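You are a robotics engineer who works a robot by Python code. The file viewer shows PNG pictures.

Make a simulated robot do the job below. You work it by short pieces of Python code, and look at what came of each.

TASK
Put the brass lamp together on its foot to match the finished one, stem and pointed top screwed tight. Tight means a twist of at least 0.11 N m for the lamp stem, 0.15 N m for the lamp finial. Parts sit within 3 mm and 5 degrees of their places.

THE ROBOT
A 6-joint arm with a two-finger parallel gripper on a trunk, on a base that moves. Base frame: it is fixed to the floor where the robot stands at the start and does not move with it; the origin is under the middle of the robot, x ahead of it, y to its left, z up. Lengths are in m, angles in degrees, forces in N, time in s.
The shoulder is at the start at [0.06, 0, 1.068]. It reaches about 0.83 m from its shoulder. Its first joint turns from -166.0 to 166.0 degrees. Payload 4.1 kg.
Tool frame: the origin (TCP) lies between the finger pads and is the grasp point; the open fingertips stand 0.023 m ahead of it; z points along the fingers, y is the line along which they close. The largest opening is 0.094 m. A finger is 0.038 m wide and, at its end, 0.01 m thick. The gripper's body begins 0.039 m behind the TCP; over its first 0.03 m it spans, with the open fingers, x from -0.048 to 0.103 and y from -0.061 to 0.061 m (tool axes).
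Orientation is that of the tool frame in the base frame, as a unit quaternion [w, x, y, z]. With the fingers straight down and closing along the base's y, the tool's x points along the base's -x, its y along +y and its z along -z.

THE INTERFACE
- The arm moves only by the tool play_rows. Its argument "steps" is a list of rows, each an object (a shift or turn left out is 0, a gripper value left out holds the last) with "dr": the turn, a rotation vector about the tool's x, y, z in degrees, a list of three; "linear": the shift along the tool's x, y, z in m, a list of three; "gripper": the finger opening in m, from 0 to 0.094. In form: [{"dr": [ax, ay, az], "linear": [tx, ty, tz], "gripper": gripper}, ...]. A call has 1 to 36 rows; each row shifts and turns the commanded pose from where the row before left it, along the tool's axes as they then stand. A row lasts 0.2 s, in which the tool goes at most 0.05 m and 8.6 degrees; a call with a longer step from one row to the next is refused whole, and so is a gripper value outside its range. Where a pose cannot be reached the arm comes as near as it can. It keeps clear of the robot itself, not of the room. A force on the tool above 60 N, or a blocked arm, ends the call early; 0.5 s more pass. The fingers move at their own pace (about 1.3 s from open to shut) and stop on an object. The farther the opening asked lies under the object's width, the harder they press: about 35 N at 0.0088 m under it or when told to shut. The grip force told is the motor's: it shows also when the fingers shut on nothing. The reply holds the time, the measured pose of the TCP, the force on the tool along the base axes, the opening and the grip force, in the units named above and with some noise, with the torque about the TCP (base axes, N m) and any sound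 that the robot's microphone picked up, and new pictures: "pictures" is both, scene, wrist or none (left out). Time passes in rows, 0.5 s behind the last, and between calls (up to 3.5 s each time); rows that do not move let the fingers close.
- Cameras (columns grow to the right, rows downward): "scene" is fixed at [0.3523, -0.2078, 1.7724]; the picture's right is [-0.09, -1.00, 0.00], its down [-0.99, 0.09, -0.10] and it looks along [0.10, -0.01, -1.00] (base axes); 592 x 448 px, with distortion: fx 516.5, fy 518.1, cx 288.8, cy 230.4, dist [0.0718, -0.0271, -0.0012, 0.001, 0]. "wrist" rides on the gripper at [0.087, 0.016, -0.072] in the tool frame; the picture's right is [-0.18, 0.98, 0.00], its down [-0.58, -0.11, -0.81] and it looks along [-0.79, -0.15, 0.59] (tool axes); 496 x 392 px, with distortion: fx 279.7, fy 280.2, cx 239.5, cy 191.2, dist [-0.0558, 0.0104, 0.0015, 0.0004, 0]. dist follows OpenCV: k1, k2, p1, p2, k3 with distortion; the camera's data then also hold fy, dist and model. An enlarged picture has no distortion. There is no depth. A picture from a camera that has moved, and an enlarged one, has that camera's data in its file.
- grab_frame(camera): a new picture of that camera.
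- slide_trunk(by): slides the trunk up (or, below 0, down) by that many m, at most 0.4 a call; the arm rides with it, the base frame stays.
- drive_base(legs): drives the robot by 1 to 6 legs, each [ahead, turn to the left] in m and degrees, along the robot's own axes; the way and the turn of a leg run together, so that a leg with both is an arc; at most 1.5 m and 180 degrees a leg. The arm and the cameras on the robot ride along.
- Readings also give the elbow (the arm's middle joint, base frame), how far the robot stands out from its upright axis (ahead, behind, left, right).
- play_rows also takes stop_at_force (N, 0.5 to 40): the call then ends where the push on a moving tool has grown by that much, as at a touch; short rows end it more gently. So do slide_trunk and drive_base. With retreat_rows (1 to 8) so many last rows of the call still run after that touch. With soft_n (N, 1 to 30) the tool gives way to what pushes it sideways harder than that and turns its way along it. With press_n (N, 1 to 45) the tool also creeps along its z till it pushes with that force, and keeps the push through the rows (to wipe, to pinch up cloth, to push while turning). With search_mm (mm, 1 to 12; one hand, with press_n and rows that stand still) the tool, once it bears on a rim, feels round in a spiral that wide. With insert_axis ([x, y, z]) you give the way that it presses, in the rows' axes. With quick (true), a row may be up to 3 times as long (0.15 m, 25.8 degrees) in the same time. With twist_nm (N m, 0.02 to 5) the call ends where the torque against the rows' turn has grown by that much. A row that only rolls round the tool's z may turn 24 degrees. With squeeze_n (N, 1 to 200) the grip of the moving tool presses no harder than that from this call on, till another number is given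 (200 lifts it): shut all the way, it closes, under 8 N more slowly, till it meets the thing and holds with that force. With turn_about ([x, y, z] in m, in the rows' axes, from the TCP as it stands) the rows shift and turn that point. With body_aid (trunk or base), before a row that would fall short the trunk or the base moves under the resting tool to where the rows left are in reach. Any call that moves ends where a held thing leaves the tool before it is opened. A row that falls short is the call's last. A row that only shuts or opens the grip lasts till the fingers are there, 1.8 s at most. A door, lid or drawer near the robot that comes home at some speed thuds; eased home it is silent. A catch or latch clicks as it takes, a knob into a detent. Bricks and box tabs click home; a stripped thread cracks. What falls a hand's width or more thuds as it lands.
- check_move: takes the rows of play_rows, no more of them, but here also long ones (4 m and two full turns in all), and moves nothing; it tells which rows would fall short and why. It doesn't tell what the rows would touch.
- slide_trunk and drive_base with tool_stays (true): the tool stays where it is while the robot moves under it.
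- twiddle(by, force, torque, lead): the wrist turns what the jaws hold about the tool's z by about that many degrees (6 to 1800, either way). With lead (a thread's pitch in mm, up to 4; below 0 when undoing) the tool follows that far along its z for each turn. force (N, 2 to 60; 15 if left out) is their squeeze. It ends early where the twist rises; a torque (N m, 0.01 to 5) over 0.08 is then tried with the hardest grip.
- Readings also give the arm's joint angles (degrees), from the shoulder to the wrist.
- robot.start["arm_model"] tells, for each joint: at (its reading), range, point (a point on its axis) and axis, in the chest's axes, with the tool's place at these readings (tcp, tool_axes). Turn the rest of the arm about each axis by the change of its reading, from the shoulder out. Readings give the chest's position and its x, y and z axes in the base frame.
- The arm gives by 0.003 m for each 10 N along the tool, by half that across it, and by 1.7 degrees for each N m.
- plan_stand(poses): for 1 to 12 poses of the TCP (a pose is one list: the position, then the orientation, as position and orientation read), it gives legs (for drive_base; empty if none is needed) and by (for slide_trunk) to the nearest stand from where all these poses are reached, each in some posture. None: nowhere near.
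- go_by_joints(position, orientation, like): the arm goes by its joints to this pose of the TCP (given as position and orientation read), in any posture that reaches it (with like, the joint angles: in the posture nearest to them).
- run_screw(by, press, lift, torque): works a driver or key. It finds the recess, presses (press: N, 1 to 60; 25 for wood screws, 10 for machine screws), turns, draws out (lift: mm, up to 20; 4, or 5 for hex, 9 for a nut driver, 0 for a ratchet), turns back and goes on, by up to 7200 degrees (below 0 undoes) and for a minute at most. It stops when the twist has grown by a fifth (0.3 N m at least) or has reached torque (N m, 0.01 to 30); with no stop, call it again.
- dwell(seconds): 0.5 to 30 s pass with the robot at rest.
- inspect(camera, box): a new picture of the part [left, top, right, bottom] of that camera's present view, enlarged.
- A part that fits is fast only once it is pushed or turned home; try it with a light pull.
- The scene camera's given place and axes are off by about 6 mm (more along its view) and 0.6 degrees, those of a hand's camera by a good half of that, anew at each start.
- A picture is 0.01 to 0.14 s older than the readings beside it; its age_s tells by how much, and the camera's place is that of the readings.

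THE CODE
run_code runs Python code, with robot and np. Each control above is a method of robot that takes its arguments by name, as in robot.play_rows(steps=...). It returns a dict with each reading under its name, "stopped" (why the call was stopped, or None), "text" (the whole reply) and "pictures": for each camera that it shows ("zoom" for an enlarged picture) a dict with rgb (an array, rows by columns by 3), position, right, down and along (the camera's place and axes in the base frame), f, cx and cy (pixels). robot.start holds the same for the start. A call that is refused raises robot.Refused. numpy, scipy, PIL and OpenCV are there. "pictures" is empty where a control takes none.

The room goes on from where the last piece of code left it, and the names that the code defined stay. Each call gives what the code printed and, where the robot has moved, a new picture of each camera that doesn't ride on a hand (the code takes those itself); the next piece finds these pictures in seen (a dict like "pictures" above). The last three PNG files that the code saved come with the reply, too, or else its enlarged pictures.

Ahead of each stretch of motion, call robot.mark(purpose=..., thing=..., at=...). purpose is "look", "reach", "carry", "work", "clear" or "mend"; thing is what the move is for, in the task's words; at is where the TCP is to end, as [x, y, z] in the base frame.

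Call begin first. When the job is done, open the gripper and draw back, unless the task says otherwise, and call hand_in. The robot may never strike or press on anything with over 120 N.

Request:
begin()

```text
The code runs in /workdir/runs/start0.
clock: 0.0
position: [0.2512, -0.3497, 1.1294]
orientation: [0.0, 0.0, 1.0, 0.001]
wrist_force: [0.2, 0.9, -0.7]
ft_torque: [0.0, -0.02, 0.0]
width: 0.0944
grasp_force: 0.0
joint angles: [61.4, 5.5, 0.0, 102.3, 0.0, 72.2, -61.4]
elbow: [0.0933, -0.0562, 1.375]
trunk travel left (down, up): [-0.498, 0.092]
robot x, y, heading: [0.0, 0.0012, 0.2]
stands out: [0.301, 0.255, 0.268, 0.41]
chest position: [0.0002, 0.0004, 1.0693]
chest axes: [[1.0, 0.0, 0.0], [0.0, 1.0, 0.0], [0.0, 0.0, 1.0]]
at 0 s; pictures: scene
```

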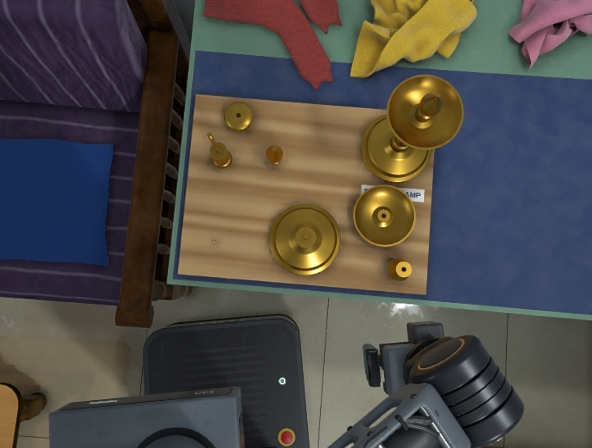

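```python
import json
from PIL import Image
st=robot.start
print({k:v for k,v in st.items() if k!='pictures'})
print({k:v for k,v in st['pictures']['scene'].items() if k!='rgb'})
r=robot.inspect(camera='scene',box=[170,60,480,310])
print(r['text'])
Image.fromarray(r['pictures']['zoom']['rgb']).save('a.png')
print({k:v for k,v in r['pictures']['zoom'].items() if k!='rgb'}, r['pictures']['zoom']['rgb'].shape)
r=robot.inspect(camera='scene',box=[195,90,305,180])
zA=r['pictures']['zoom']
Image.fromarray(r['pictures']['zoom']['rgb']).save('b.png')
r=robot.grab_frame(camera='wrist')
w0=r['pictures']['wrist']
Image.fromarray(r['pictures']['wrist']['rgb']).save('c.png')
```

```text
{'stopped': None, 'text': 'clock: 0.0\nposition: [0.2512, -0.3497, 1.1294]\norientation: [0.0, 0.0, 1.0, 0.001]\nwrist_force: [0.2, 0.9, -0.7]\nft_torque: [0.0, -0.02, 0.0]\nwidth: 0.0944\ngrasp_force: 0.0\njoint angles: [61.4, 5.5, 0.0, 102.3, 0.0, 72.2, -61.4]\nelbow: [0.0933, -0.0562, 1.375]\ntrunk travel left (down, up): [-0.498, 0.092]\nrobot x, y, heading: [0.0, 0.0012, 0.2]\nstands out: [0.301, 0.255, 0.268, 0.41]\nchest position: [0.0002, 0.0004, 1.0693]\nchest axes: [[1.0, 0.0, 0.0], [0.0, 1.0, 0.0], [0.0, 0.0, 1.0]]', 'clock': 0.0, 'position': [0.2512, -0.3497, 1.1294], 'orientation': [0.0, 0.0, 1.0, 0.001], 'wrist_force': [0.2, 0.9, -0.7], 'ft_torque': [0.0, -0.02, 0.0], 'width': 0.0944, 'grasp_force': 0.0, 'joint angles': [61.4, 5.5, 0.0, 102.3, 0.0, 72.2, -61.4], 'elbow': [0.0933, -0.0562, 1.375], 'trunk travel left (down, up)': [-0.498, 0.092], 'robot x, y, heading': [0.0, 0.0012, 0.2], 'stands out': [0.301, 0.255, 0.268, 0.41], 'chest position': [0.0002, 0.0004, 1.0693], 'chest axes': [[1.0, 0.0, 0.0], [0.0, 1.0, 0.0], [0.0, 0.0, 1.0]], 'arm_model': {'at': [61.4, 5.55, 0.0, 102.28, 0.0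, 72.18, -61.4], 'range': [[-164.0, 164.0], [-84.0, 118.0], [0.0, 0.0], [2.0, 147.0], [-164.0, 164.0], [-115.0, 115.0], [-172.0, 172.0]], 'point': [[0.06, 0.0, -0.1608], [0.06, 0.0, 0.0001], [0.0644, -0.0079, 0.0933], [0.0917, -0.0581, 0.3073], [0.1462, -0.158, 0.3088], [0.2506, -0.3494, 0.2386], [0.2506, -0.3494, 0.1686]], 'axis': [[0.0, 0.0, -1.0], [0.878, 0.4787, 0.0], [0.0, 0.0, 0.0], [0.878, 0.4787, 0.0], [0.4557, -0.8358, -0.3061], [0.878, 0.4787, -0.0001], [-0.0001, 0.0, -1.0]], 'slides': [False, False, False, False, False, False, False], 'tcp': [0.2505, -0.3494, 0.0616], 'tool_axes': [[-1.0, 0.0, 0.0001], [0.0, 1.0, 0.0], [-0.0001, 0.0, -1.0]]}}
{'position': array([ 0.3523, -0.2078,  1.7724]), 'right': array([-0.088 , -0.9961,  0.    ]), 'down': array([-0.9912,  0.0876, -0.0989]), 'along': array([ 0.0986, -0.0087, -0.9951]), 'f': 516.5, 'cx': 288.8, 'cy': 230.4, 'fy': 518.1, 'dist': array([ 0.0718, -0.0271, -0.0012,  0.001 ,  0.    ]), 'model': 'radial', 'age_s': 0.015}
1.82 times; it has an f, cx and cy of its own
{'position': array([ 0.3523, -0.2078,  1.7724]), 'right': array([-0.088 , -0.9961,  0.    ]), 'down': array([-0.9912,  0.0876, -0.0989]), 'along': array([ 0.0986, -0.0087, -0.9951]), 'f': 939.6, 'cx': 231.6, 'cy': 306.2, 'age_s': 0.015} (450, 592, 3)
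at 0 s; pictures: a.png, b.png, c.png
```

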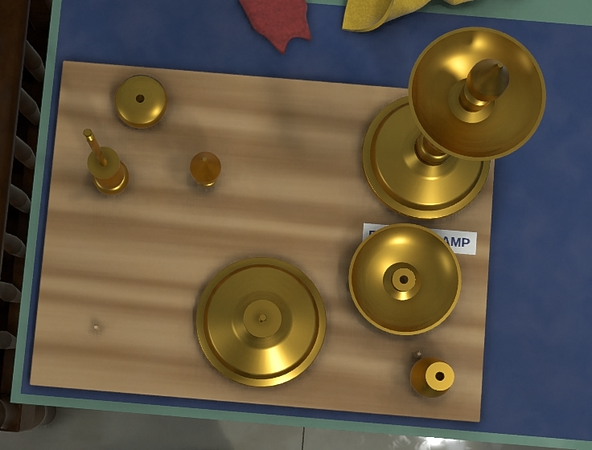

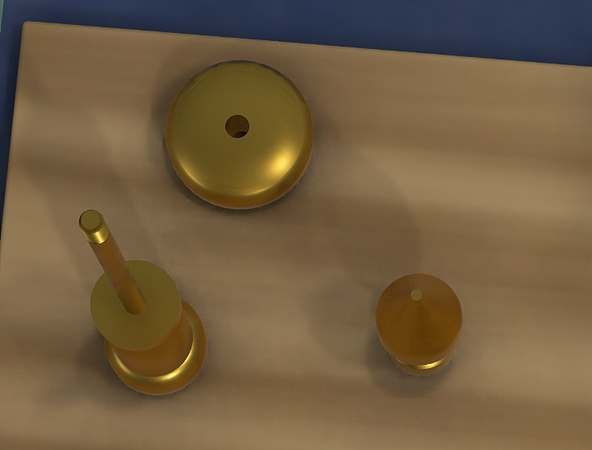

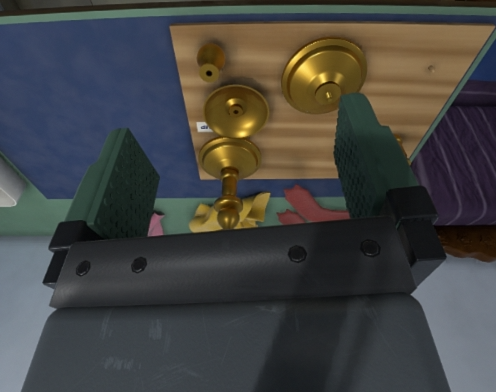

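```python
print({k:v for k,v in w0.items() if k!='rgb'})
def zoom(cam,box,name=None,rot=False):
    r=robot.inspect(camera=cam,box=box)
    p=r['pictures']['zoom']
    if name:
        im=Image.fromarray(p['rgb'])
        if rot: im=im.rotate(180)
        im.save(name)
    print(r['text'],p['f'],p['cx'],p['cy'],p['rgb'].shape)
    return p
wz1=zoom('wrist',[170,125,290,240],'a.png')
wz2=zoom('wrist',[175,30,295,145],'b.png')
wz3=zoom('wrist',[270,25,385,125],'c.png')
```

```text
{'position': array([ 0.1633, -0.3318,  1.2041]), 'right': array([ 1.855e-01,  9.826e-01, -7.000e-04]), 'down': array([ 0.5815, -0.1092,  0.8062]), 'along': array([ 0.7921, -0.1499, -0.5917]), 'f': 279.7, 'cx': 239.5, 'cy': 191.2, 'fy': 280.2, 'dist': array([-0.0558,  0.0104,  0.0015,  0.0004,  0.    ]), 'model': 'radial', 'age_s': 0.018}
3.36 times; it has an f, cx and cy of its own 938.9 280.2 223.7 (388, 496, 3)
3.27 times; it has an f, cx and cy of its own 914.6 263.2 539.1 (388, 496, 3)
3.67 times; it has an f, cx and cy of its own 1026.4 -84.5 631.4 (388, 496, 3)
at 0 s; pictures: a.png, b.png, c.png
```

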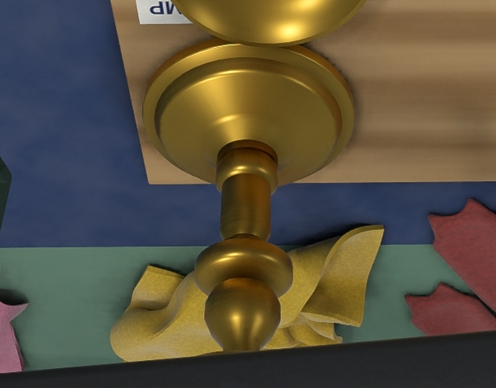

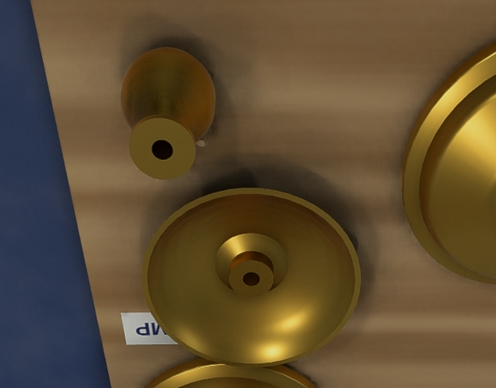

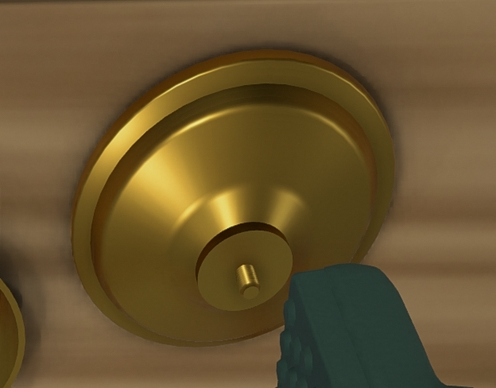

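```python
sz1=zoom('scene',[350,65,475,190],'a.png')
sz2=zoom('scene',[340,178,445,290],'b.png')
sz3=zoom('scene',[255,195,355,285],'c.png')
```

```text
3.64 times; it has an f, cx and cy of its own 1882.4 -150.4 595.4 (450, 592, 3)
4.04 times; it has an f, cx and cy of its own 2087.2 -120.7 210.6 (450, 592, 3)
5.02 times; it has an f, cx and cy of its own 2594.7 214.7 176.9 (450, 592, 3)
at 0 s; pictures: a.png, b.png, c.png
```

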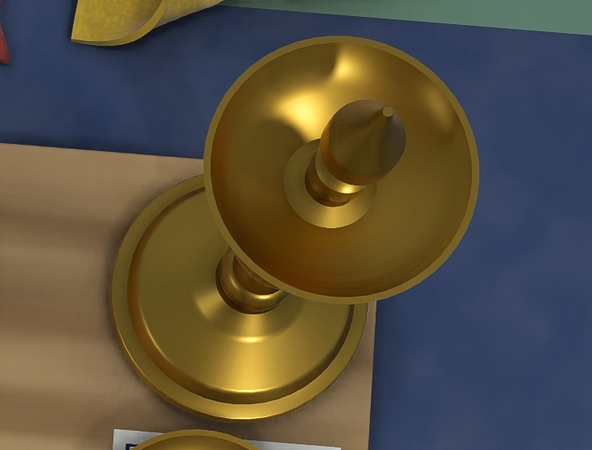

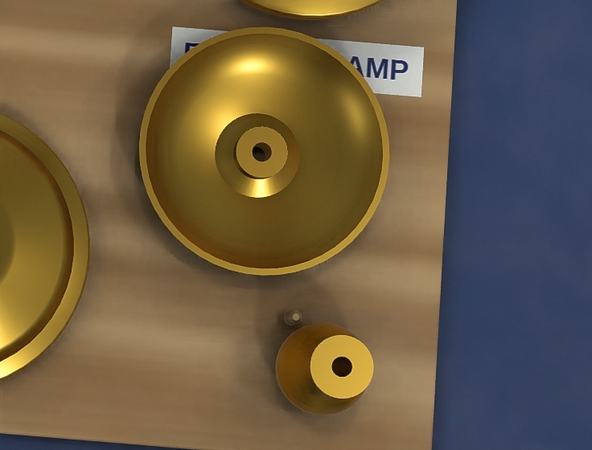

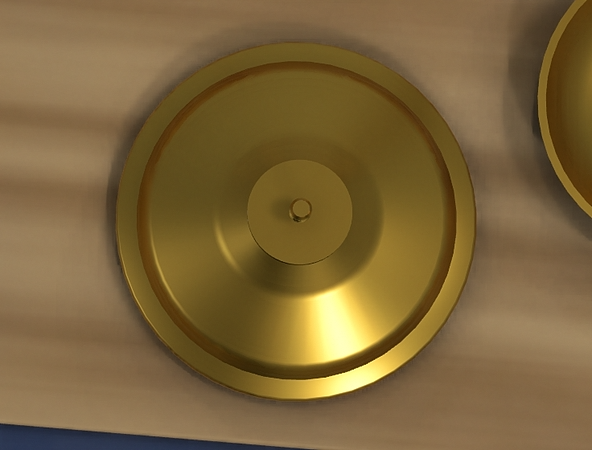

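```python
import cv2
from scipy.spatial.transform import Rotation as Rot
np.set_printoptions(precision=4,suppress=True)
def ray(p,u,v):
    if 'dist' in p:
        K=np.array([[p['f'],0,p['cx']],[0,p.get('fy',p['f']),p['cy']],[0,0,1]])
        x,y=cv2.undistortPoints(np.array([[[u,v]]],float),K,np.array(p['dist']))[0,0]
    else:
        x,y=(u-p['cx'])/p['f'],(v-p['cy'])/p['f']
    d=np.array(p['along'])+x*np.array(p['right'])+y*np.array(p['down'])
    return np.array(p['position']),d/np.linalg.norm(d)
def proj(p,X):
    X=np.atleast_2d(X)-np.array(p['position'])
    x=X@np.array(p['right']);y=X@np.array(p['down']);z=X@np.array(p['along'])
    x=x/z;y=y/z
    if 'dist' in p:
        k1,k2,p1,p2,k3=p['dist'];r2=x*x+y*y;s=1+k1*r2+k2*r2**2+k3*r2**3
        x,y=x*s+2*p1*x*y+p2*(r2+2*x*x),y*s+p1*(r2+2*y*y)+2*p2*x*y
    return np.stack([p['cx']+p['f']*x,p['cy']+p.get('fy',p['f'])*y],1)
def tri(*obs):
    A=np.zeros((3,3));b=np.zeros(3);rs=[]
    for p,u,v in obs:
        o,d=ray(p,u,v);M=np.eye(3)-np.outer(d,d);A+=M;b+=M@o;rs.append((o,M))
    X=np.linalg.solve(A,b)
    return X,np.array([np.linalg.norm(M@(X-o)) for o,M in rs])
def atz(p,u,v,z):
    o,d=ray(p,u,v);return o+d*(z-o[2])/d[2]
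s0=st['pictures']['scene']
print('stud',tri((sz3,301.5,208.5),(wz3,251,292)))
print('foot top',tri((sz3,299.5,212),(wz3,244.5,270)))
print('vase top',tri((sz2,342,366.5),(wz2,162,149.5)))
print('dish hole',tri((sz2,262,152),(wz2,251,279)))
print('pin',tri((sz2,295.5,317),(wz2,201,143.5)))
print('label corner',tri((sz2,421,96.5),(wz2,122,313)))
print('label corner2',tri((sz2,423.5,47.5),(wz2,127,344.5)))
print('board corner',tri((s0,426,293.5),(w0,170,26)))
print('pin2',tri((s0,213.5,242.5),(w0,432,69)))
sz4=zoom('scene',[195,225,235,260],'a.png')
wz4=zoom('wrist',[380,20,496,120],'b.png')
wz5=zoom('wrist',[195,160,265,235],'c.png',rot=True)
```

```text
stud (array([ 0.4296, -0.2467,  0.8571]), array([0.0014, 0.0014]))
foot top (array([ 0.4297, -0.2465,  0.8426]), array([0.0014, 0.0014]))
vase top (array([ 0.3569, -0.4106,  0.8586]), array([0.0004, 0.0004]))
dish hole (array([ 0.4586, -0.3944,  0.8158]), array([0.0002, 0.0002]))
pin (array([ 0.3815, -0.4019,  0.8155]), array([0., 0.]))
label corner (array([ 0.4801, -0.4736,  0.8   ]), array([0.0014, 0.0014]))
label corner2 (array([ 0.5033, -0.4778,  0.7993]), array([0.0012, 0.0012]))
board corner (array([ 0.3094, -0.4576,  0.8028]), array([0.0015, 0.0015]))
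pin2 (array([ 0.4405, -0.0754,  0.7995]), array([0.0034, 0.0034]))
12.90 times; it has an f, cx and cy of its own 6665.3 1247.2 69.2 (450, 592, 3)
3.54 times; it has an f, cx and cy of its own 990.2 -475.4 644.3 (388, 496, 3)
5.17 times; it has an f, cx and cy of its own 1446.3 297.3 161.3 (388, 496, 3)
at 0 s; pictures: a.png, b.png, c.png
```

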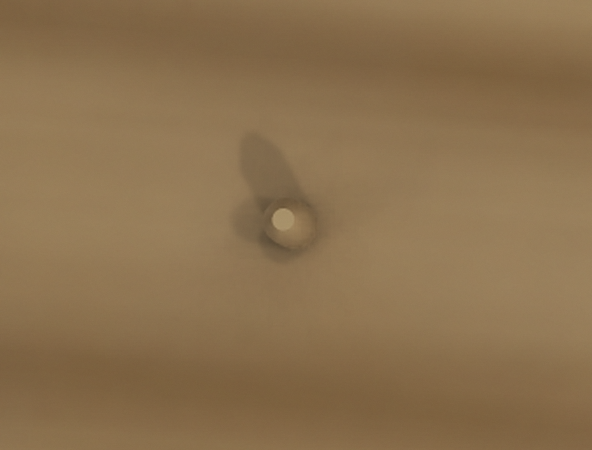

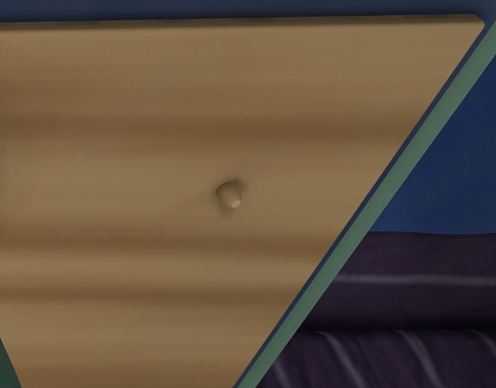

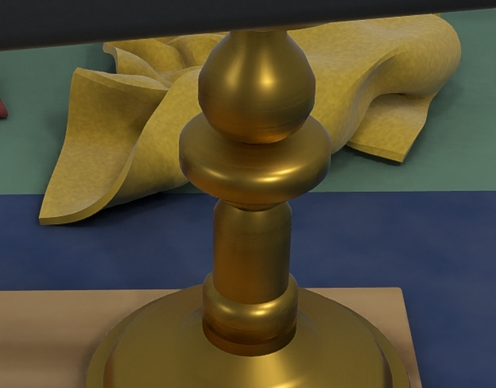

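```python
print({k:v for k,v in zA.items() if k in('f','cx','cy')})
def height_on_axis(p,u,v,xy):
    o,d=ray(p,u,v)
    t=(np.array(xy)-o[:2])@d[:2]/(d[:2]@d[:2]);X=o+t*d
    return X[2],np.linalg.norm(X[:2]-xy)
b=atz(zA,155.5,344,0.812);print('stem',b)
print(height_on_axis(zA,136,305,b[:2]),height_on_axis(zA,91,220,b[:2]))
print('knop',atz(zA,239,135,0.812),'finial',atz(zA,423,345,0.803))
zs=zoom('scene',[195,122,247,176],'a.png')
zf=zoom('scene',[255,137,295,175],'b.png')
zg=zoom('scene',[345,305,535,448],'c.png')
```

```text
{'f': 2611.3, 'cx': 491.5, 'cy': 703.3}
stem [ 0.5933 -0.1027  0.812 ]
(np.float64(0.8693134503660636), np.float64(0.0005173507925002394)) (np.float64(0.9748311690140636), np.float64(0.0007712603979828133))
knop [ 0.6708 -0.1402  0.812 ] finial [ 0.5863 -0.2025  0.803 ]
8.40 times; it has an f, cx and cy of its own 4339.1 863.9 904.2 (450, 592, 3)
11.96 times; it has an f, cx and cy of its own 6175.9 460.8 1109.9 (450, 592, 3)
3.17 times; it has an f, cx and cy of its own 1638.2 -176.1 -231.4 (450, 592, 3)
at 0 s; pictures: a.png, b.png, c.png
```

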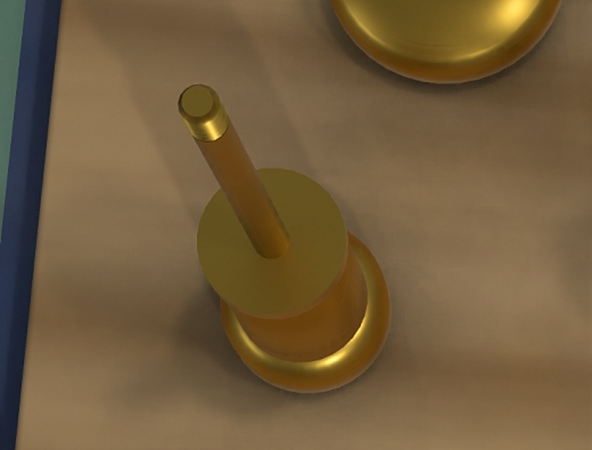

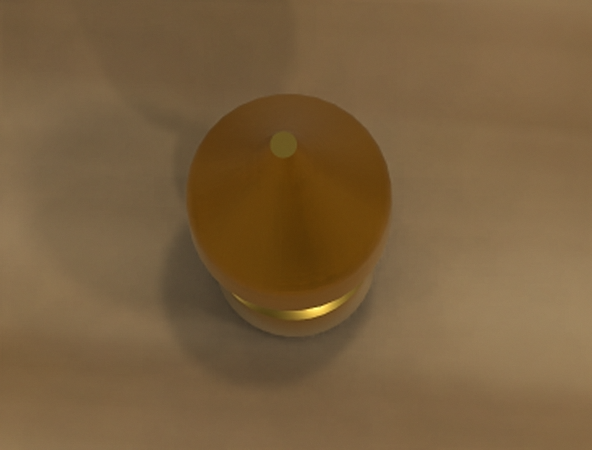

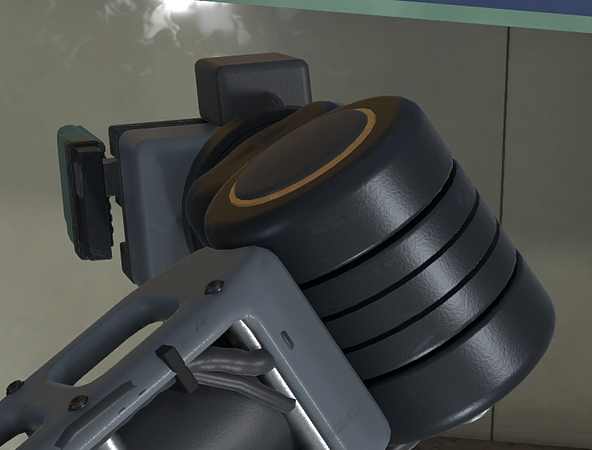

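```python
fz1=zoom('wrist',[40,115,180,260],'a.png')
fz2=zoom('wrist',[315,85,455,230],'b.png')
zz=zoom('scene',[400,80,460,135],'c.png')
```

```text
2.60 times; it has an f, cx and cy of its own 726.1 593.1 204.7 (388, 496, 3)
2.58 times; it has an f, cx and cy of its own 721.9 -139.1 285.4 (388, 496, 3)
8.29 times; it has an f, cx and cy of its own 4280.6 -861.9 1229.8 (450, 592, 3)
at 0 s; pictures: a.png, b.png, c.png
```

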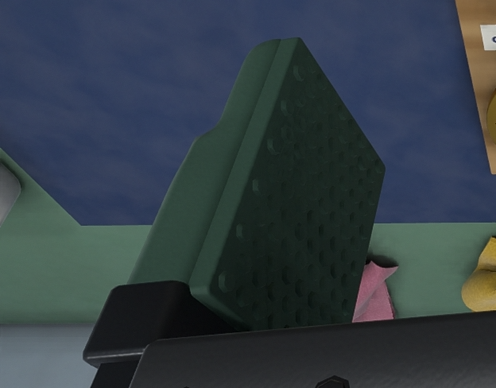

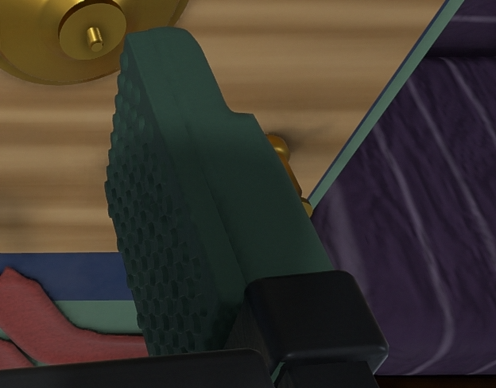

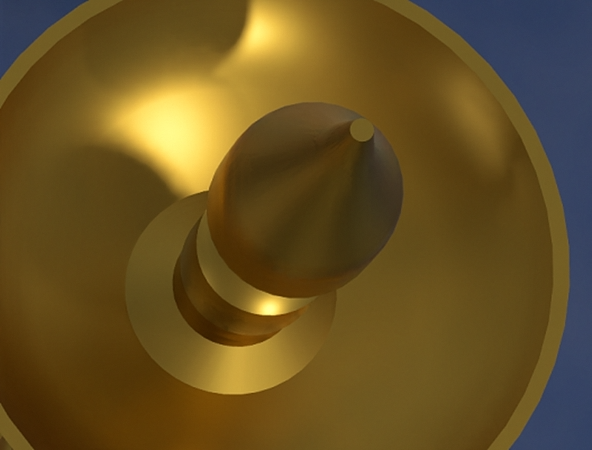

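```python
for i in range(4):
    r=robot.grab_frame(camera='wrist');p=r['pictures']['wrist']
    print(p['position'],p['right'],p['along'],[k for k in r.keys()], r.get('position'))
def Rq(q): return Rot.from_quat([q[1],q[2],q[3],q[0]]).as_matrix()
def qR(R):
    q=Rot.from_matrix(R).as_quat();return [q[3],q[0],q[1],q[2]]
R0=np.diag([-1.,1,-1]);P0=np.array([0.2505,-0.3494,1.1296])
for nm,p,sy in(('L',fz1,-1),('R',fz2,1)):
    pts=np.array([[sx*0.019,sy*0.0472,z] for z in(0.023,-0.023) for sx in(1,-1)]+[[0.019,sy*0.0572,0.023]])
    print(nm,proj(p,P0+pts@R0.T))
f1=zoom('wrist',[100,120,170,190],'a.png')
f2=zoom('wrist',[320,85,390,165],'b.png')
```

```text
[ 0.1633 -0.3318  1.2041] [ 0.1855  0.9826 -0.0007] [ 0.7921 -0.1499 -0.5917] ['stopped', 'text', 'taken', 'pictures'] None
[ 0.1633 -0.3318  1.2041] [ 0.1855  0.9826 -0.0007] [ 0.7921 -0.1499 -0.5917] ['stopped', 'text', 'taken', 'pictures'] None
[ 0.1633 -0.3318  1.2041] [ 0.1855  0.9826 -0.0007] [ 0.7921 -0.1499 -0.5917] ['stopped', 'text', 'taken', 'pictures'] None
[ 0.1633 -0.3318  1.2041] [ 0.1855  0.9826 -0.0007] [ 0.7921 -0.1499 -0.5917] ['stopped', 'text', 'taken', 'pictures'] None
L [[288.4105  14.1236]
 [382.7141 157.8682]
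 [200.132  244.8957]
 [336.46   364.2352]
 [234.0851  22.8979]]
R [[142.2195   1.5623]
 [117.6226 179.8722]
 [237.574  239.4717]
 [180.8443 396.8319]
 [213.2668  -9.9128]]
5.44 times; it has an f, cx and cy of its own 1521.2 824.0 394.5 (388, 496, 3)
4.70 times; it has an f, cx and cy of its own 1315.3 -304.8 511.5 (388, 496, 3)
at 0 s; pictures: a.png, b.png
```

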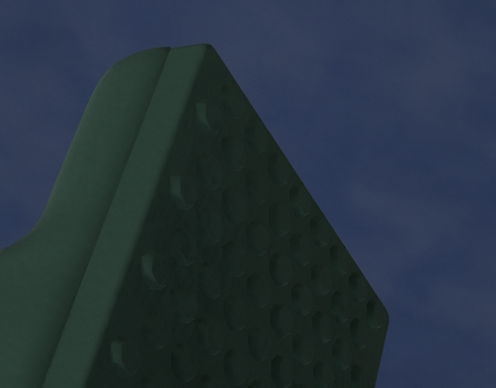

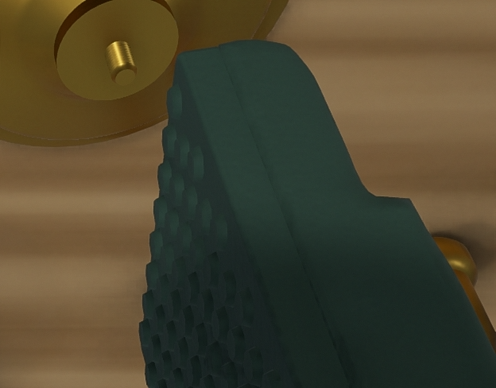

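```python
AM=st['arm_model']
def fk(r):
    q=np.array(r['joint angles'])-np.array(AM['at'])
    T=np.eye(4)
    for a,p,d in zip(AM['axis'],AM['point'],q):
        a=np.array(a,float)
        if np.linalg.norm(a)<.5: continue
        R=Rot.from_rotvec(a/np.linalg.norm(a)*np.radians(d)).as_matrix()
        M=np.eye(4);M[:3,:3]=R;M[:3,3]=np.array(p)-R@np.array(p);T=T@M
    return T[:3,:3]@np.array(AM['tcp'])+T[:3,3],T[:3,:3]@np.array(AM['tool_axes']).T
def Rdown(psi,tilt=0):
    return Rot.from_euler('z',psi,degrees=True).as_matrix()@R0@Rot.from_euler('y',tilt,degrees=True).as_matrix()
cmd={'P':P0.copy(),'R':R0.copy()}
LOG=[]
def rows_from(poses,grips=None):
    P,R=cmd['P'],cmd['R'];rows=[]
    for i,(p,Rn) in enumerate(poses):
        row={'linear':[float(x) for x in R.T@(p-P)],'dr':[float(x) for x in np.degrees(Rot.from_matrix(R.T@Rn).as_rotvec())]}
        if grips is not None and grips[i] is not None: row['gripper']=float(grips[i])
        rows.append(row);P,R=p,Rn
    return rows
def line(P1,R1=None,n=None,v=0.035,w=7.0):
    P,R=cmd['P'],cmd['R'];P1=np.array(P1,float);R1=R if R1 is None else R1
    rv=Rot.from_matrix(R.T@R1).as_rotvec()
    if n is None: n=int(max(1,np.ceil(np.linalg.norm(P1-P)/v),np.ceil(np.degrees(np.linalg.norm(rv))/w)))
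    return [(P+(P1-P)*s,R@Rot.from_rotvec(rv*s).as_matrix()) for s in np.arange(1,n+1)/n]
def report(r):
    LOG.append(r)
    p,R=fk(r)
    print('stopped',r['stopped'],'| t',r['clock'],'pos',r['position'],'cmd',cmd['P'],'fk',p+[0,0,1.068],'chest',r['chest position'])
    print('  rot err',np.degrees(Rot.from_matrix(Rq(r['orientation'])@cmd['R'].T).as_rotvec()),'F',r['wrist_force'],'T',r['ft_torque'],'w',r['width'],'g',r['grasp_force'],'q',r['joint angles'])
    known=('clock','position','orientation','wrist_force','ft_torque','width','grasp_force','joint angles','elbow','trunk travel','robot x','stands out','chest')
    for l in r['text'].split('\n'):
        if not l.startswith(known): print('  >>',l)
def play(poses,grips=None,**kw):
    r=robot.play_rows(steps=rows_from(poses,grips),**kw)
    if r['stopped'] is None and not any(k in kw for k in('press_n','soft_n')):
        cmd['P'],cmd['R']=poses[-1][0].copy(),poses[-1][1].copy()
    else:
        cmd['P']=np.array(r['position']);cmd['R']=fk(r)[1]
    report(r);return r
V={}
def view(name,r,save=None):
    p=robot.grab_frame(camera='wrist')['pictures']['wrist']
    V[name]=dict(pic=p,r=r,P=cmd['P'].copy(),R=cmd['R'].copy())
    R=cmd['R'];print('cam in tool',R.T@(p['position']-cmd['P']),R.T@p['along'],R.T@p['right'])
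    if save: Image.fromarray(p['rgb']).resize((992,784),Image.BICUBIC).save(save)
    return p
V['v0']=dict(pic=w0,r=st,P=P0.copy(),R=R0.copy())
pre=np.array([0.593,-0.103,1.03])
robot.mark(purpose='reach',thing='lamp stem',at=[0.593,-0.103,0.95])
ps=line(P0+(pre-P0)*0.36,Rdown(28))
r=play(ps)
w1=view('v1',r,'a.png')
```

```text
stopped None | t 1.5 pos [0.3745, -0.2618, 1.0936] cmd [ 0.3738 -0.2607  1.0937] fk [ 0.3742 -0.2612  1.0929] chest [-0.0001, 0.0003, 1.0693]
  rot err [-0.0277  0.1112  0.2392] F [-0.7, 0.5, 1.0] T [0.0, -0.05, 0.0] w 0.0944 g 0.1 q [39.7, 9.2, 0.0, 104.2, -0.1, 66.8, -67.8]
  >> joints allow a turn about the tool's z of: [240.0, -100.0]
cam in tool [ 0.0875  0.0164 -0.0728] [-0.791  -0.1466  0.5942] [-0.1821  0.9833  0.    ]
at 2 s; pictures: scene, a.png
```

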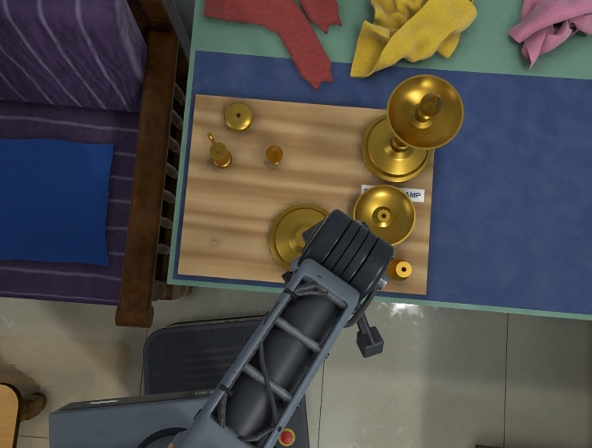

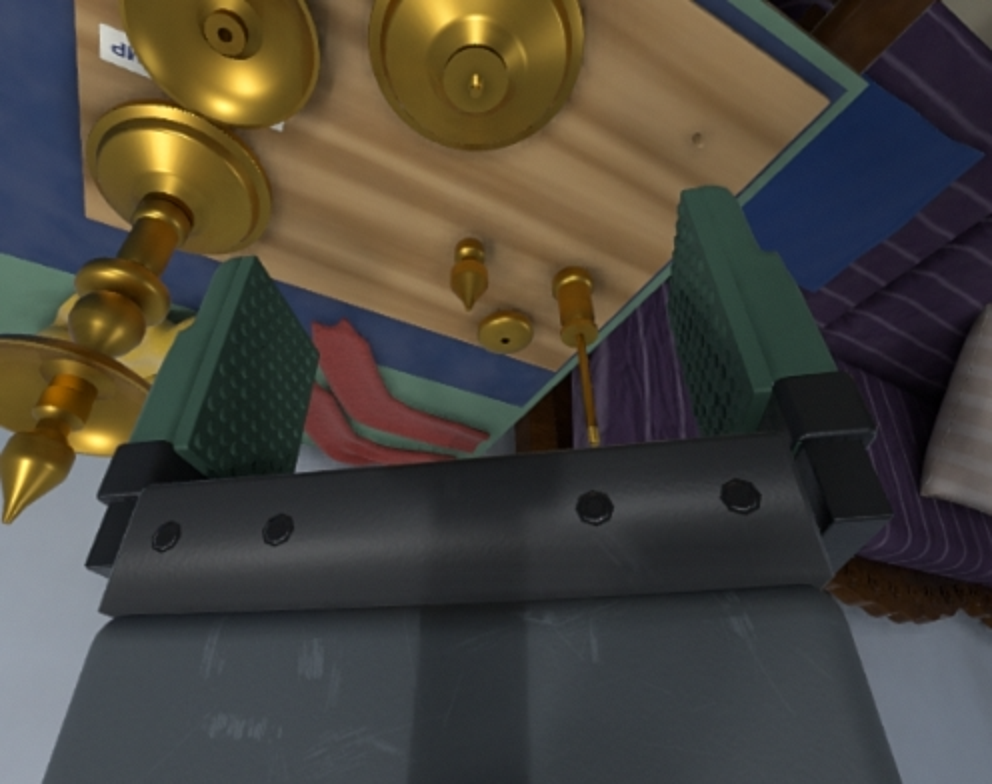

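```python
import time
def hires(cam,box,S=5,tile=(84,66)):
    base=s0 if cam=='scene' else w0
    F=base['f']*S;W=(592 if cam=='scene' else 496)*S;H=(448 if cam=='scene' else 392)*S
    CX=base['cx']*S;CY=base['cy']*S
    acc=np.zeros((H,W,3),np.float32);ws=np.zeros((H,W),np.float32)
    nx=int(np.ceil((box[2]-box[0])/tile[0]));ny=int(np.ceil((box[3]-box[1])/tile[1]))
    xs=np.linspace(box[0],box[2],nx+1);ys=np.linspace(box[1],box[3],ny+1)
    for i in range(nx):
        for j in range(ny):
            p=robot.inspect(camera=cam,box=[int(xs[i]),int(ys[j]),int(np.ceil(xs[i+1])),int(np.ceil(ys[j+1]))])['pictures']['zoom']
            k=F/p['f'];M=np.array([[k,0,CX-k*p['cx']],[0,k,CY-k*p['cy']]])
            h,w=p['rgb'].shape[:2]
            wt=np.outer(np.minimum(np.arange(h),np.arange(h)[::-1]).clip(0,20),np.minimum(np.arange(w),np.arange(w)[::-1]).clip(0,20)).astype(np.float32)
            a=cv2.warpAffine(p['rgb'],M,(W,H),flags=cv2.INTER_LINEAR,borderMode=cv2.BORDER_REPLICATE);m=cv2.warpAffine(wt,M,(W,H))
            acc+=a*m[...,None];ws+=m
    out={k:p[k] for k in('position','right','down','along')}
    out.update(f=F,cx=CX,cy=CY,rgb=(acc/np.maximum(ws,1e-6)[...,None]).clip(0,255).astype(np.uint8))
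    return out
def crop(p,box,name,k=None,pts=None,gamma=0.75,grid=50,curves=None):
    x0,y0,x1,y1=[int(b) for b in box]
    if k is None: k=max(1,int(min(1000/(x1-x0),900/(y1-y0))))
    im=(255*(p['rgb'][y0:y1,x0:x1]/255.)**gamma).astype(np.uint8)
    im=cv2.resize(im,None,fx=k,fy=k,interpolation=cv2.INTER_CUBIC if k>=1 else cv2.INTER_AREA)
    T=lambda q:((np.array(q)-[x0,y0]+.5)*k-.5)
    if grid:
        for x in range(-(-x0//grid)*grid,x1,grid):
            X=int(T([x,0])[0]);cv2.line(im,(X,0),(X,8),(255,255,255));cv2.putText(im,str(x),(X+2,20),0,.4,(255,255,255))
        for y in range(-(-y0//grid)*grid,y1,grid):
            Y=int(T([0,y])[1]);cv2.line(im,(0,Y),(8,Y),(255,255,255));cv2.putText(im,str(y),(10,Y+4),0,.4,(255,255,255))
    if pts is not None:
        for q in np.atleast_2d(pts):
            cv2.circle(im,tuple(int(v) for v in np.round(T(q)*16)),24,(255,0,0),-1,cv2.LINE_AA,4)
    if curves is not None:
        for c in curves:
            cv2.polylines(im,[np.round(T(c)*16).astype(np.int32)],False,(0,255,255),1,cv2.LINE_AA,4)
    if name: Image.fromarray(im).save(name);print(name,'origin',x0,y0,'k',k)
    return im
t=time.time()
h1=hires('wrist',[0,0,440,270]);V['v1']['hi']=h1
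print(time.time()-t)
crop(h1,[0,400,700,1350],'a.png',k=1)
crop(h1,[1080,560,1580,1140],'b.png',k=1.5)
crop(h1,[200,0,1500,420],'c.png',k=1)
```

```text
12.826932191848755
a.png origin 0 400 k 1
b.png origin 1080 560 k 1.5
c.png origin 200 0 k 1
at 2 s; pictures: a.png, b.png, c.png
```

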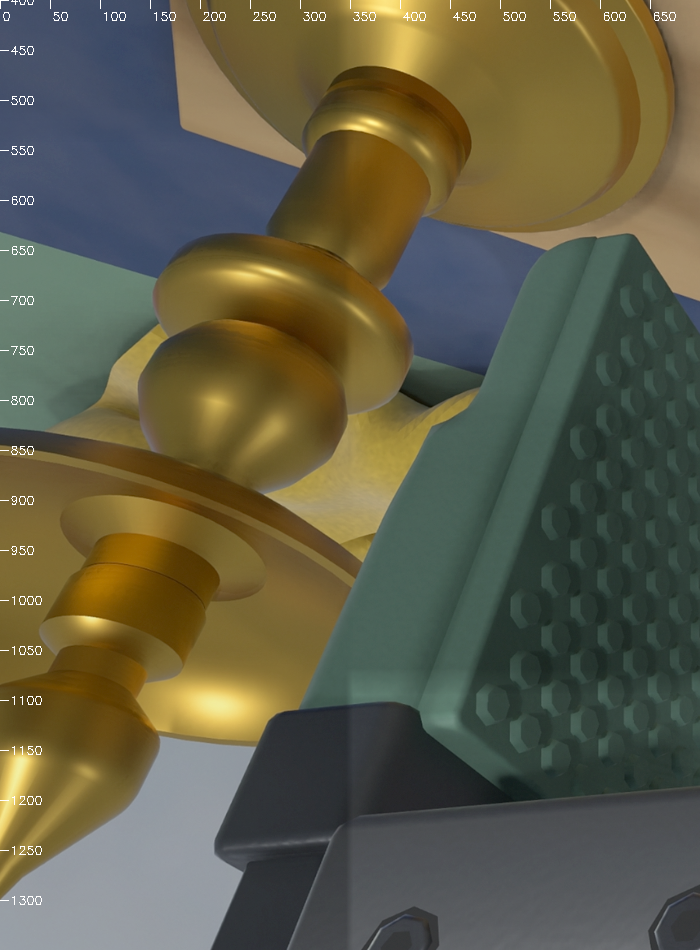

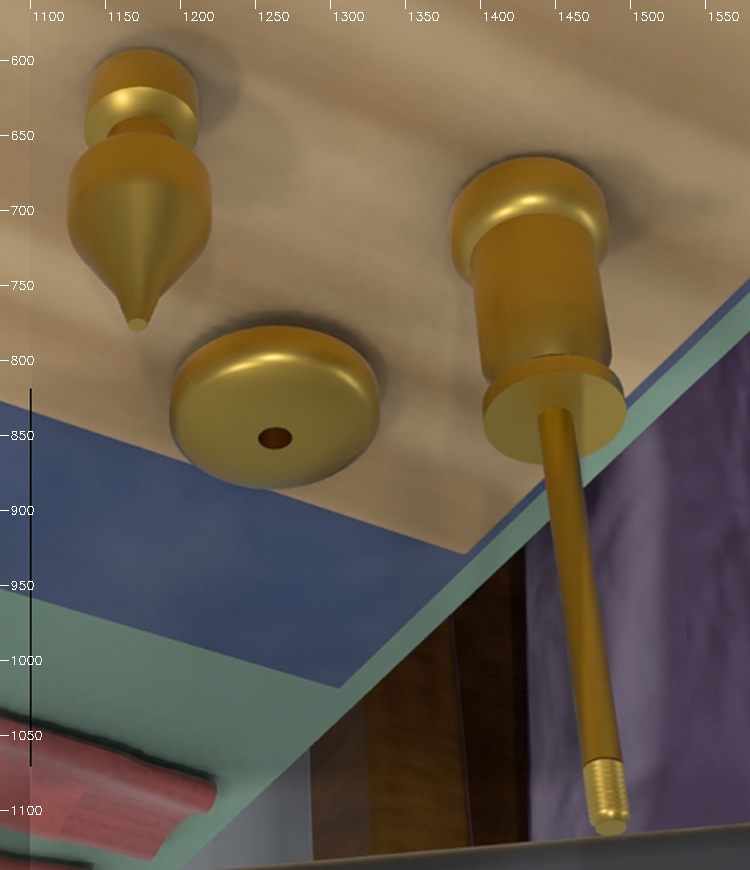

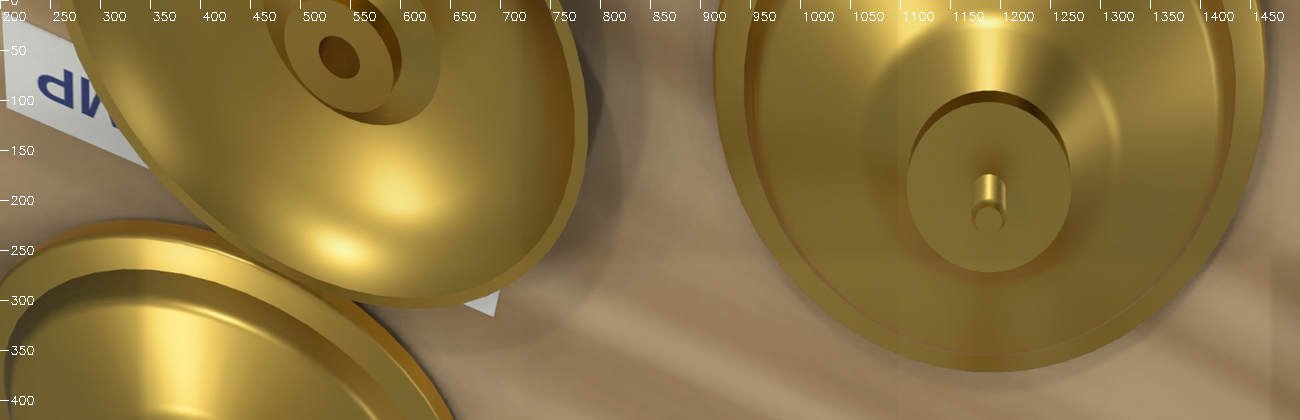

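```python
print('rod tip',tri((zs,197.5,102),(h1,1487.2,1111.8)))
print('stem top',tri((zs,272.5,243),(h1,1450,838)))
print('finial',tri((zf,283.5,144.5),(h1,1171.2,776.2)))
print('knop',tri((zA,237,126),(h1,1263.2,851.8)))
print('stud',tri((sz3,301.5,208.5),(h1,1188.5,219.5),(wz3,251,292)))
tip=tri((zs,197.5,102),(h1,1487.2,1111.8))[0]
if tip[2]<1.0:
    r=play(line(P0+(pre-P0)*0.72,Rdown(56)))
    w2=view('v2',r,'a.png')
    h2=hires('wrist',[80,0,440,240]);V['v2']['hi']=h2
    crop(h2,[600,0,1800,1200],'b.png',k=1)
```

```text
rod tip (array([ 0.5971, -0.1023,  0.9637]), array([0.0006, 0.0006]))
stem top (array([ 0.5961, -0.1024,  0.8604]), array([0.0005, 0.0005]))
finial (array([ 0.5885, -0.2017,  0.8681]), array([0.0004, 0.0004]))
knop (array([ 0.6741, -0.1394,  0.8121]), array([0.0003, 0.0003]))
stud (array([ 0.43  , -0.246 ,  0.8583]), array([0.0012, 0.002 , 0.0022]))
stopped None | t 3.0 pos [0.4967, -0.1722, 1.0589] cmd [ 0.4971 -0.172   1.0579] fk [ 0.4965 -0.1728  1.0584] chest [0.0001, 0.0003, 1.0693]
  rot err [-0.0538  0.1012 -0.0505] F [0.5, -1.2, -0.6] T [-0.03, 0.01, 0.01] w 0.0944 g 0.0 q [21.6, 21.6, 0.0, 93.4, 0.0, 64.9, -77.5]
  >> joints allow a turn about the tool's z of: [250.0, -90.0]
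cam in tool [ 0.0868  0.018  -0.0729] [-0.7926 -0.1503  0.5909] [-0.1858  0.9826  0.0005]
b.png origin 600 0 k 1
at 3 s; pictures: scene, a.png, b.png
```

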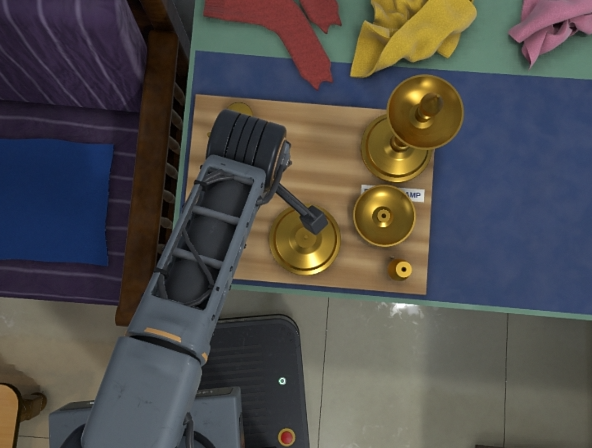

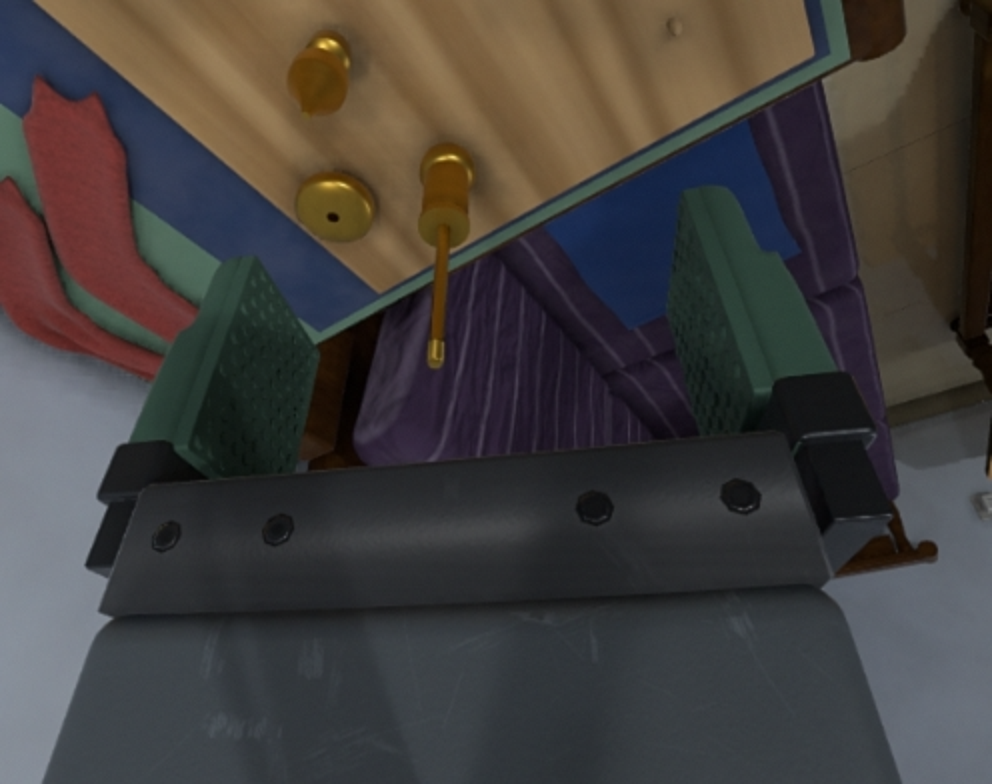

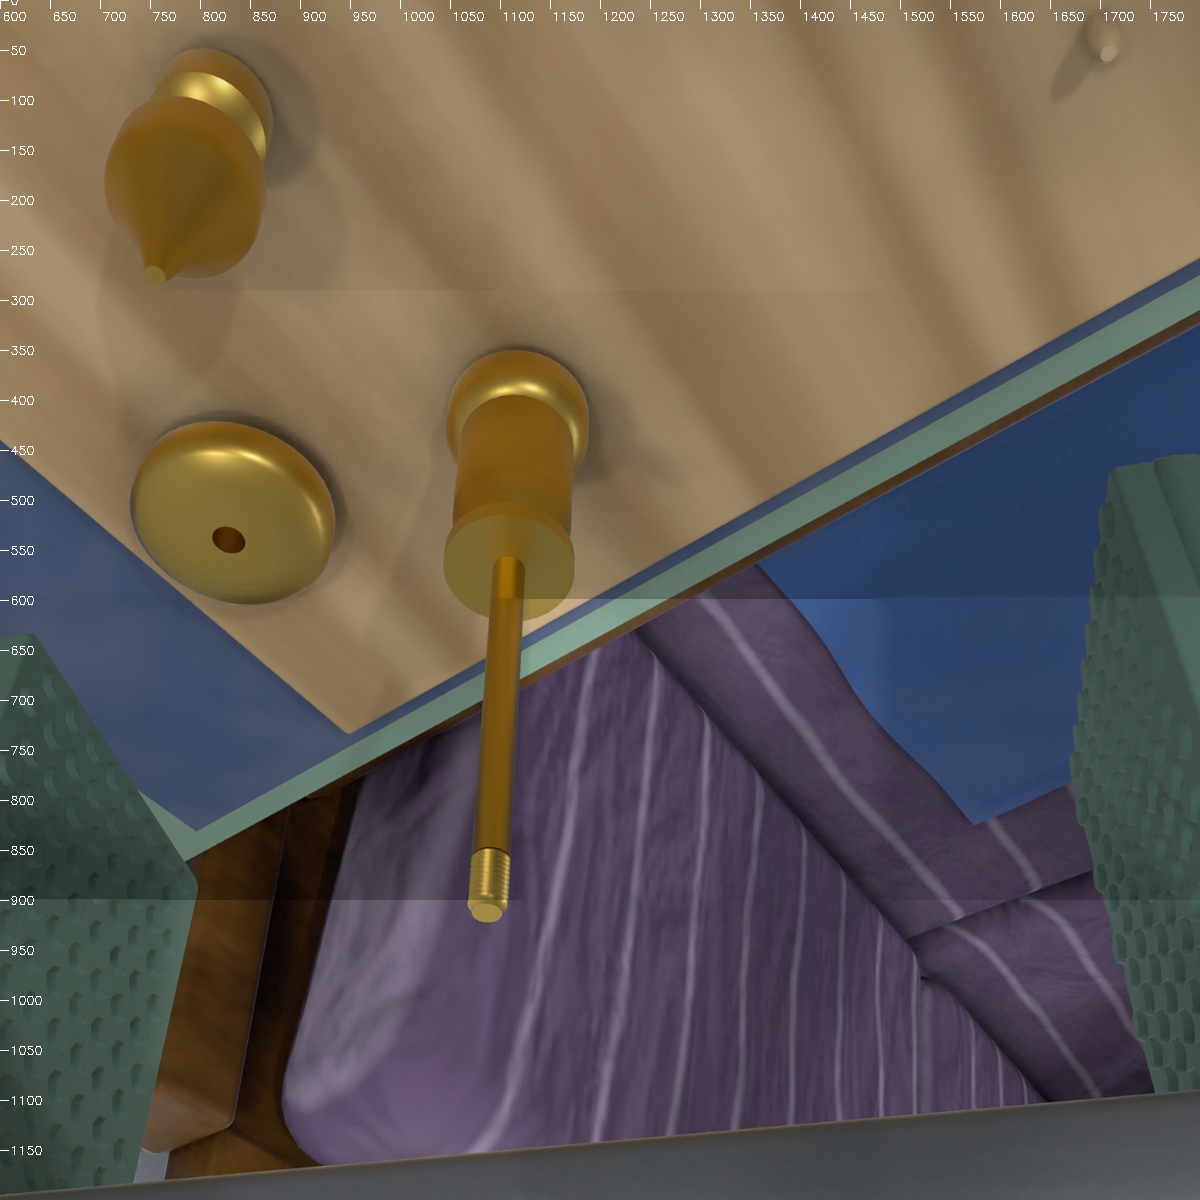

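```python
from scipy.optimize import least_squares
hr=hires('wrist',[40,200,450,320]);crop(hr,[150,1000,2350,1600],'a.png',k=0.75,gamma=0.55,grid=100)
crop(h1,[1650,170,2200,430],'b.png',k=2)
crop(h2,[1950,50,2200,230],'c.png',k=3)
```

```text
a.png origin 150 1000 k 0.75
b.png origin 1650 170 k 2
c.png origin 1950 50 k 3
at 3 s; pictures: a.png, b.png, c.png
```

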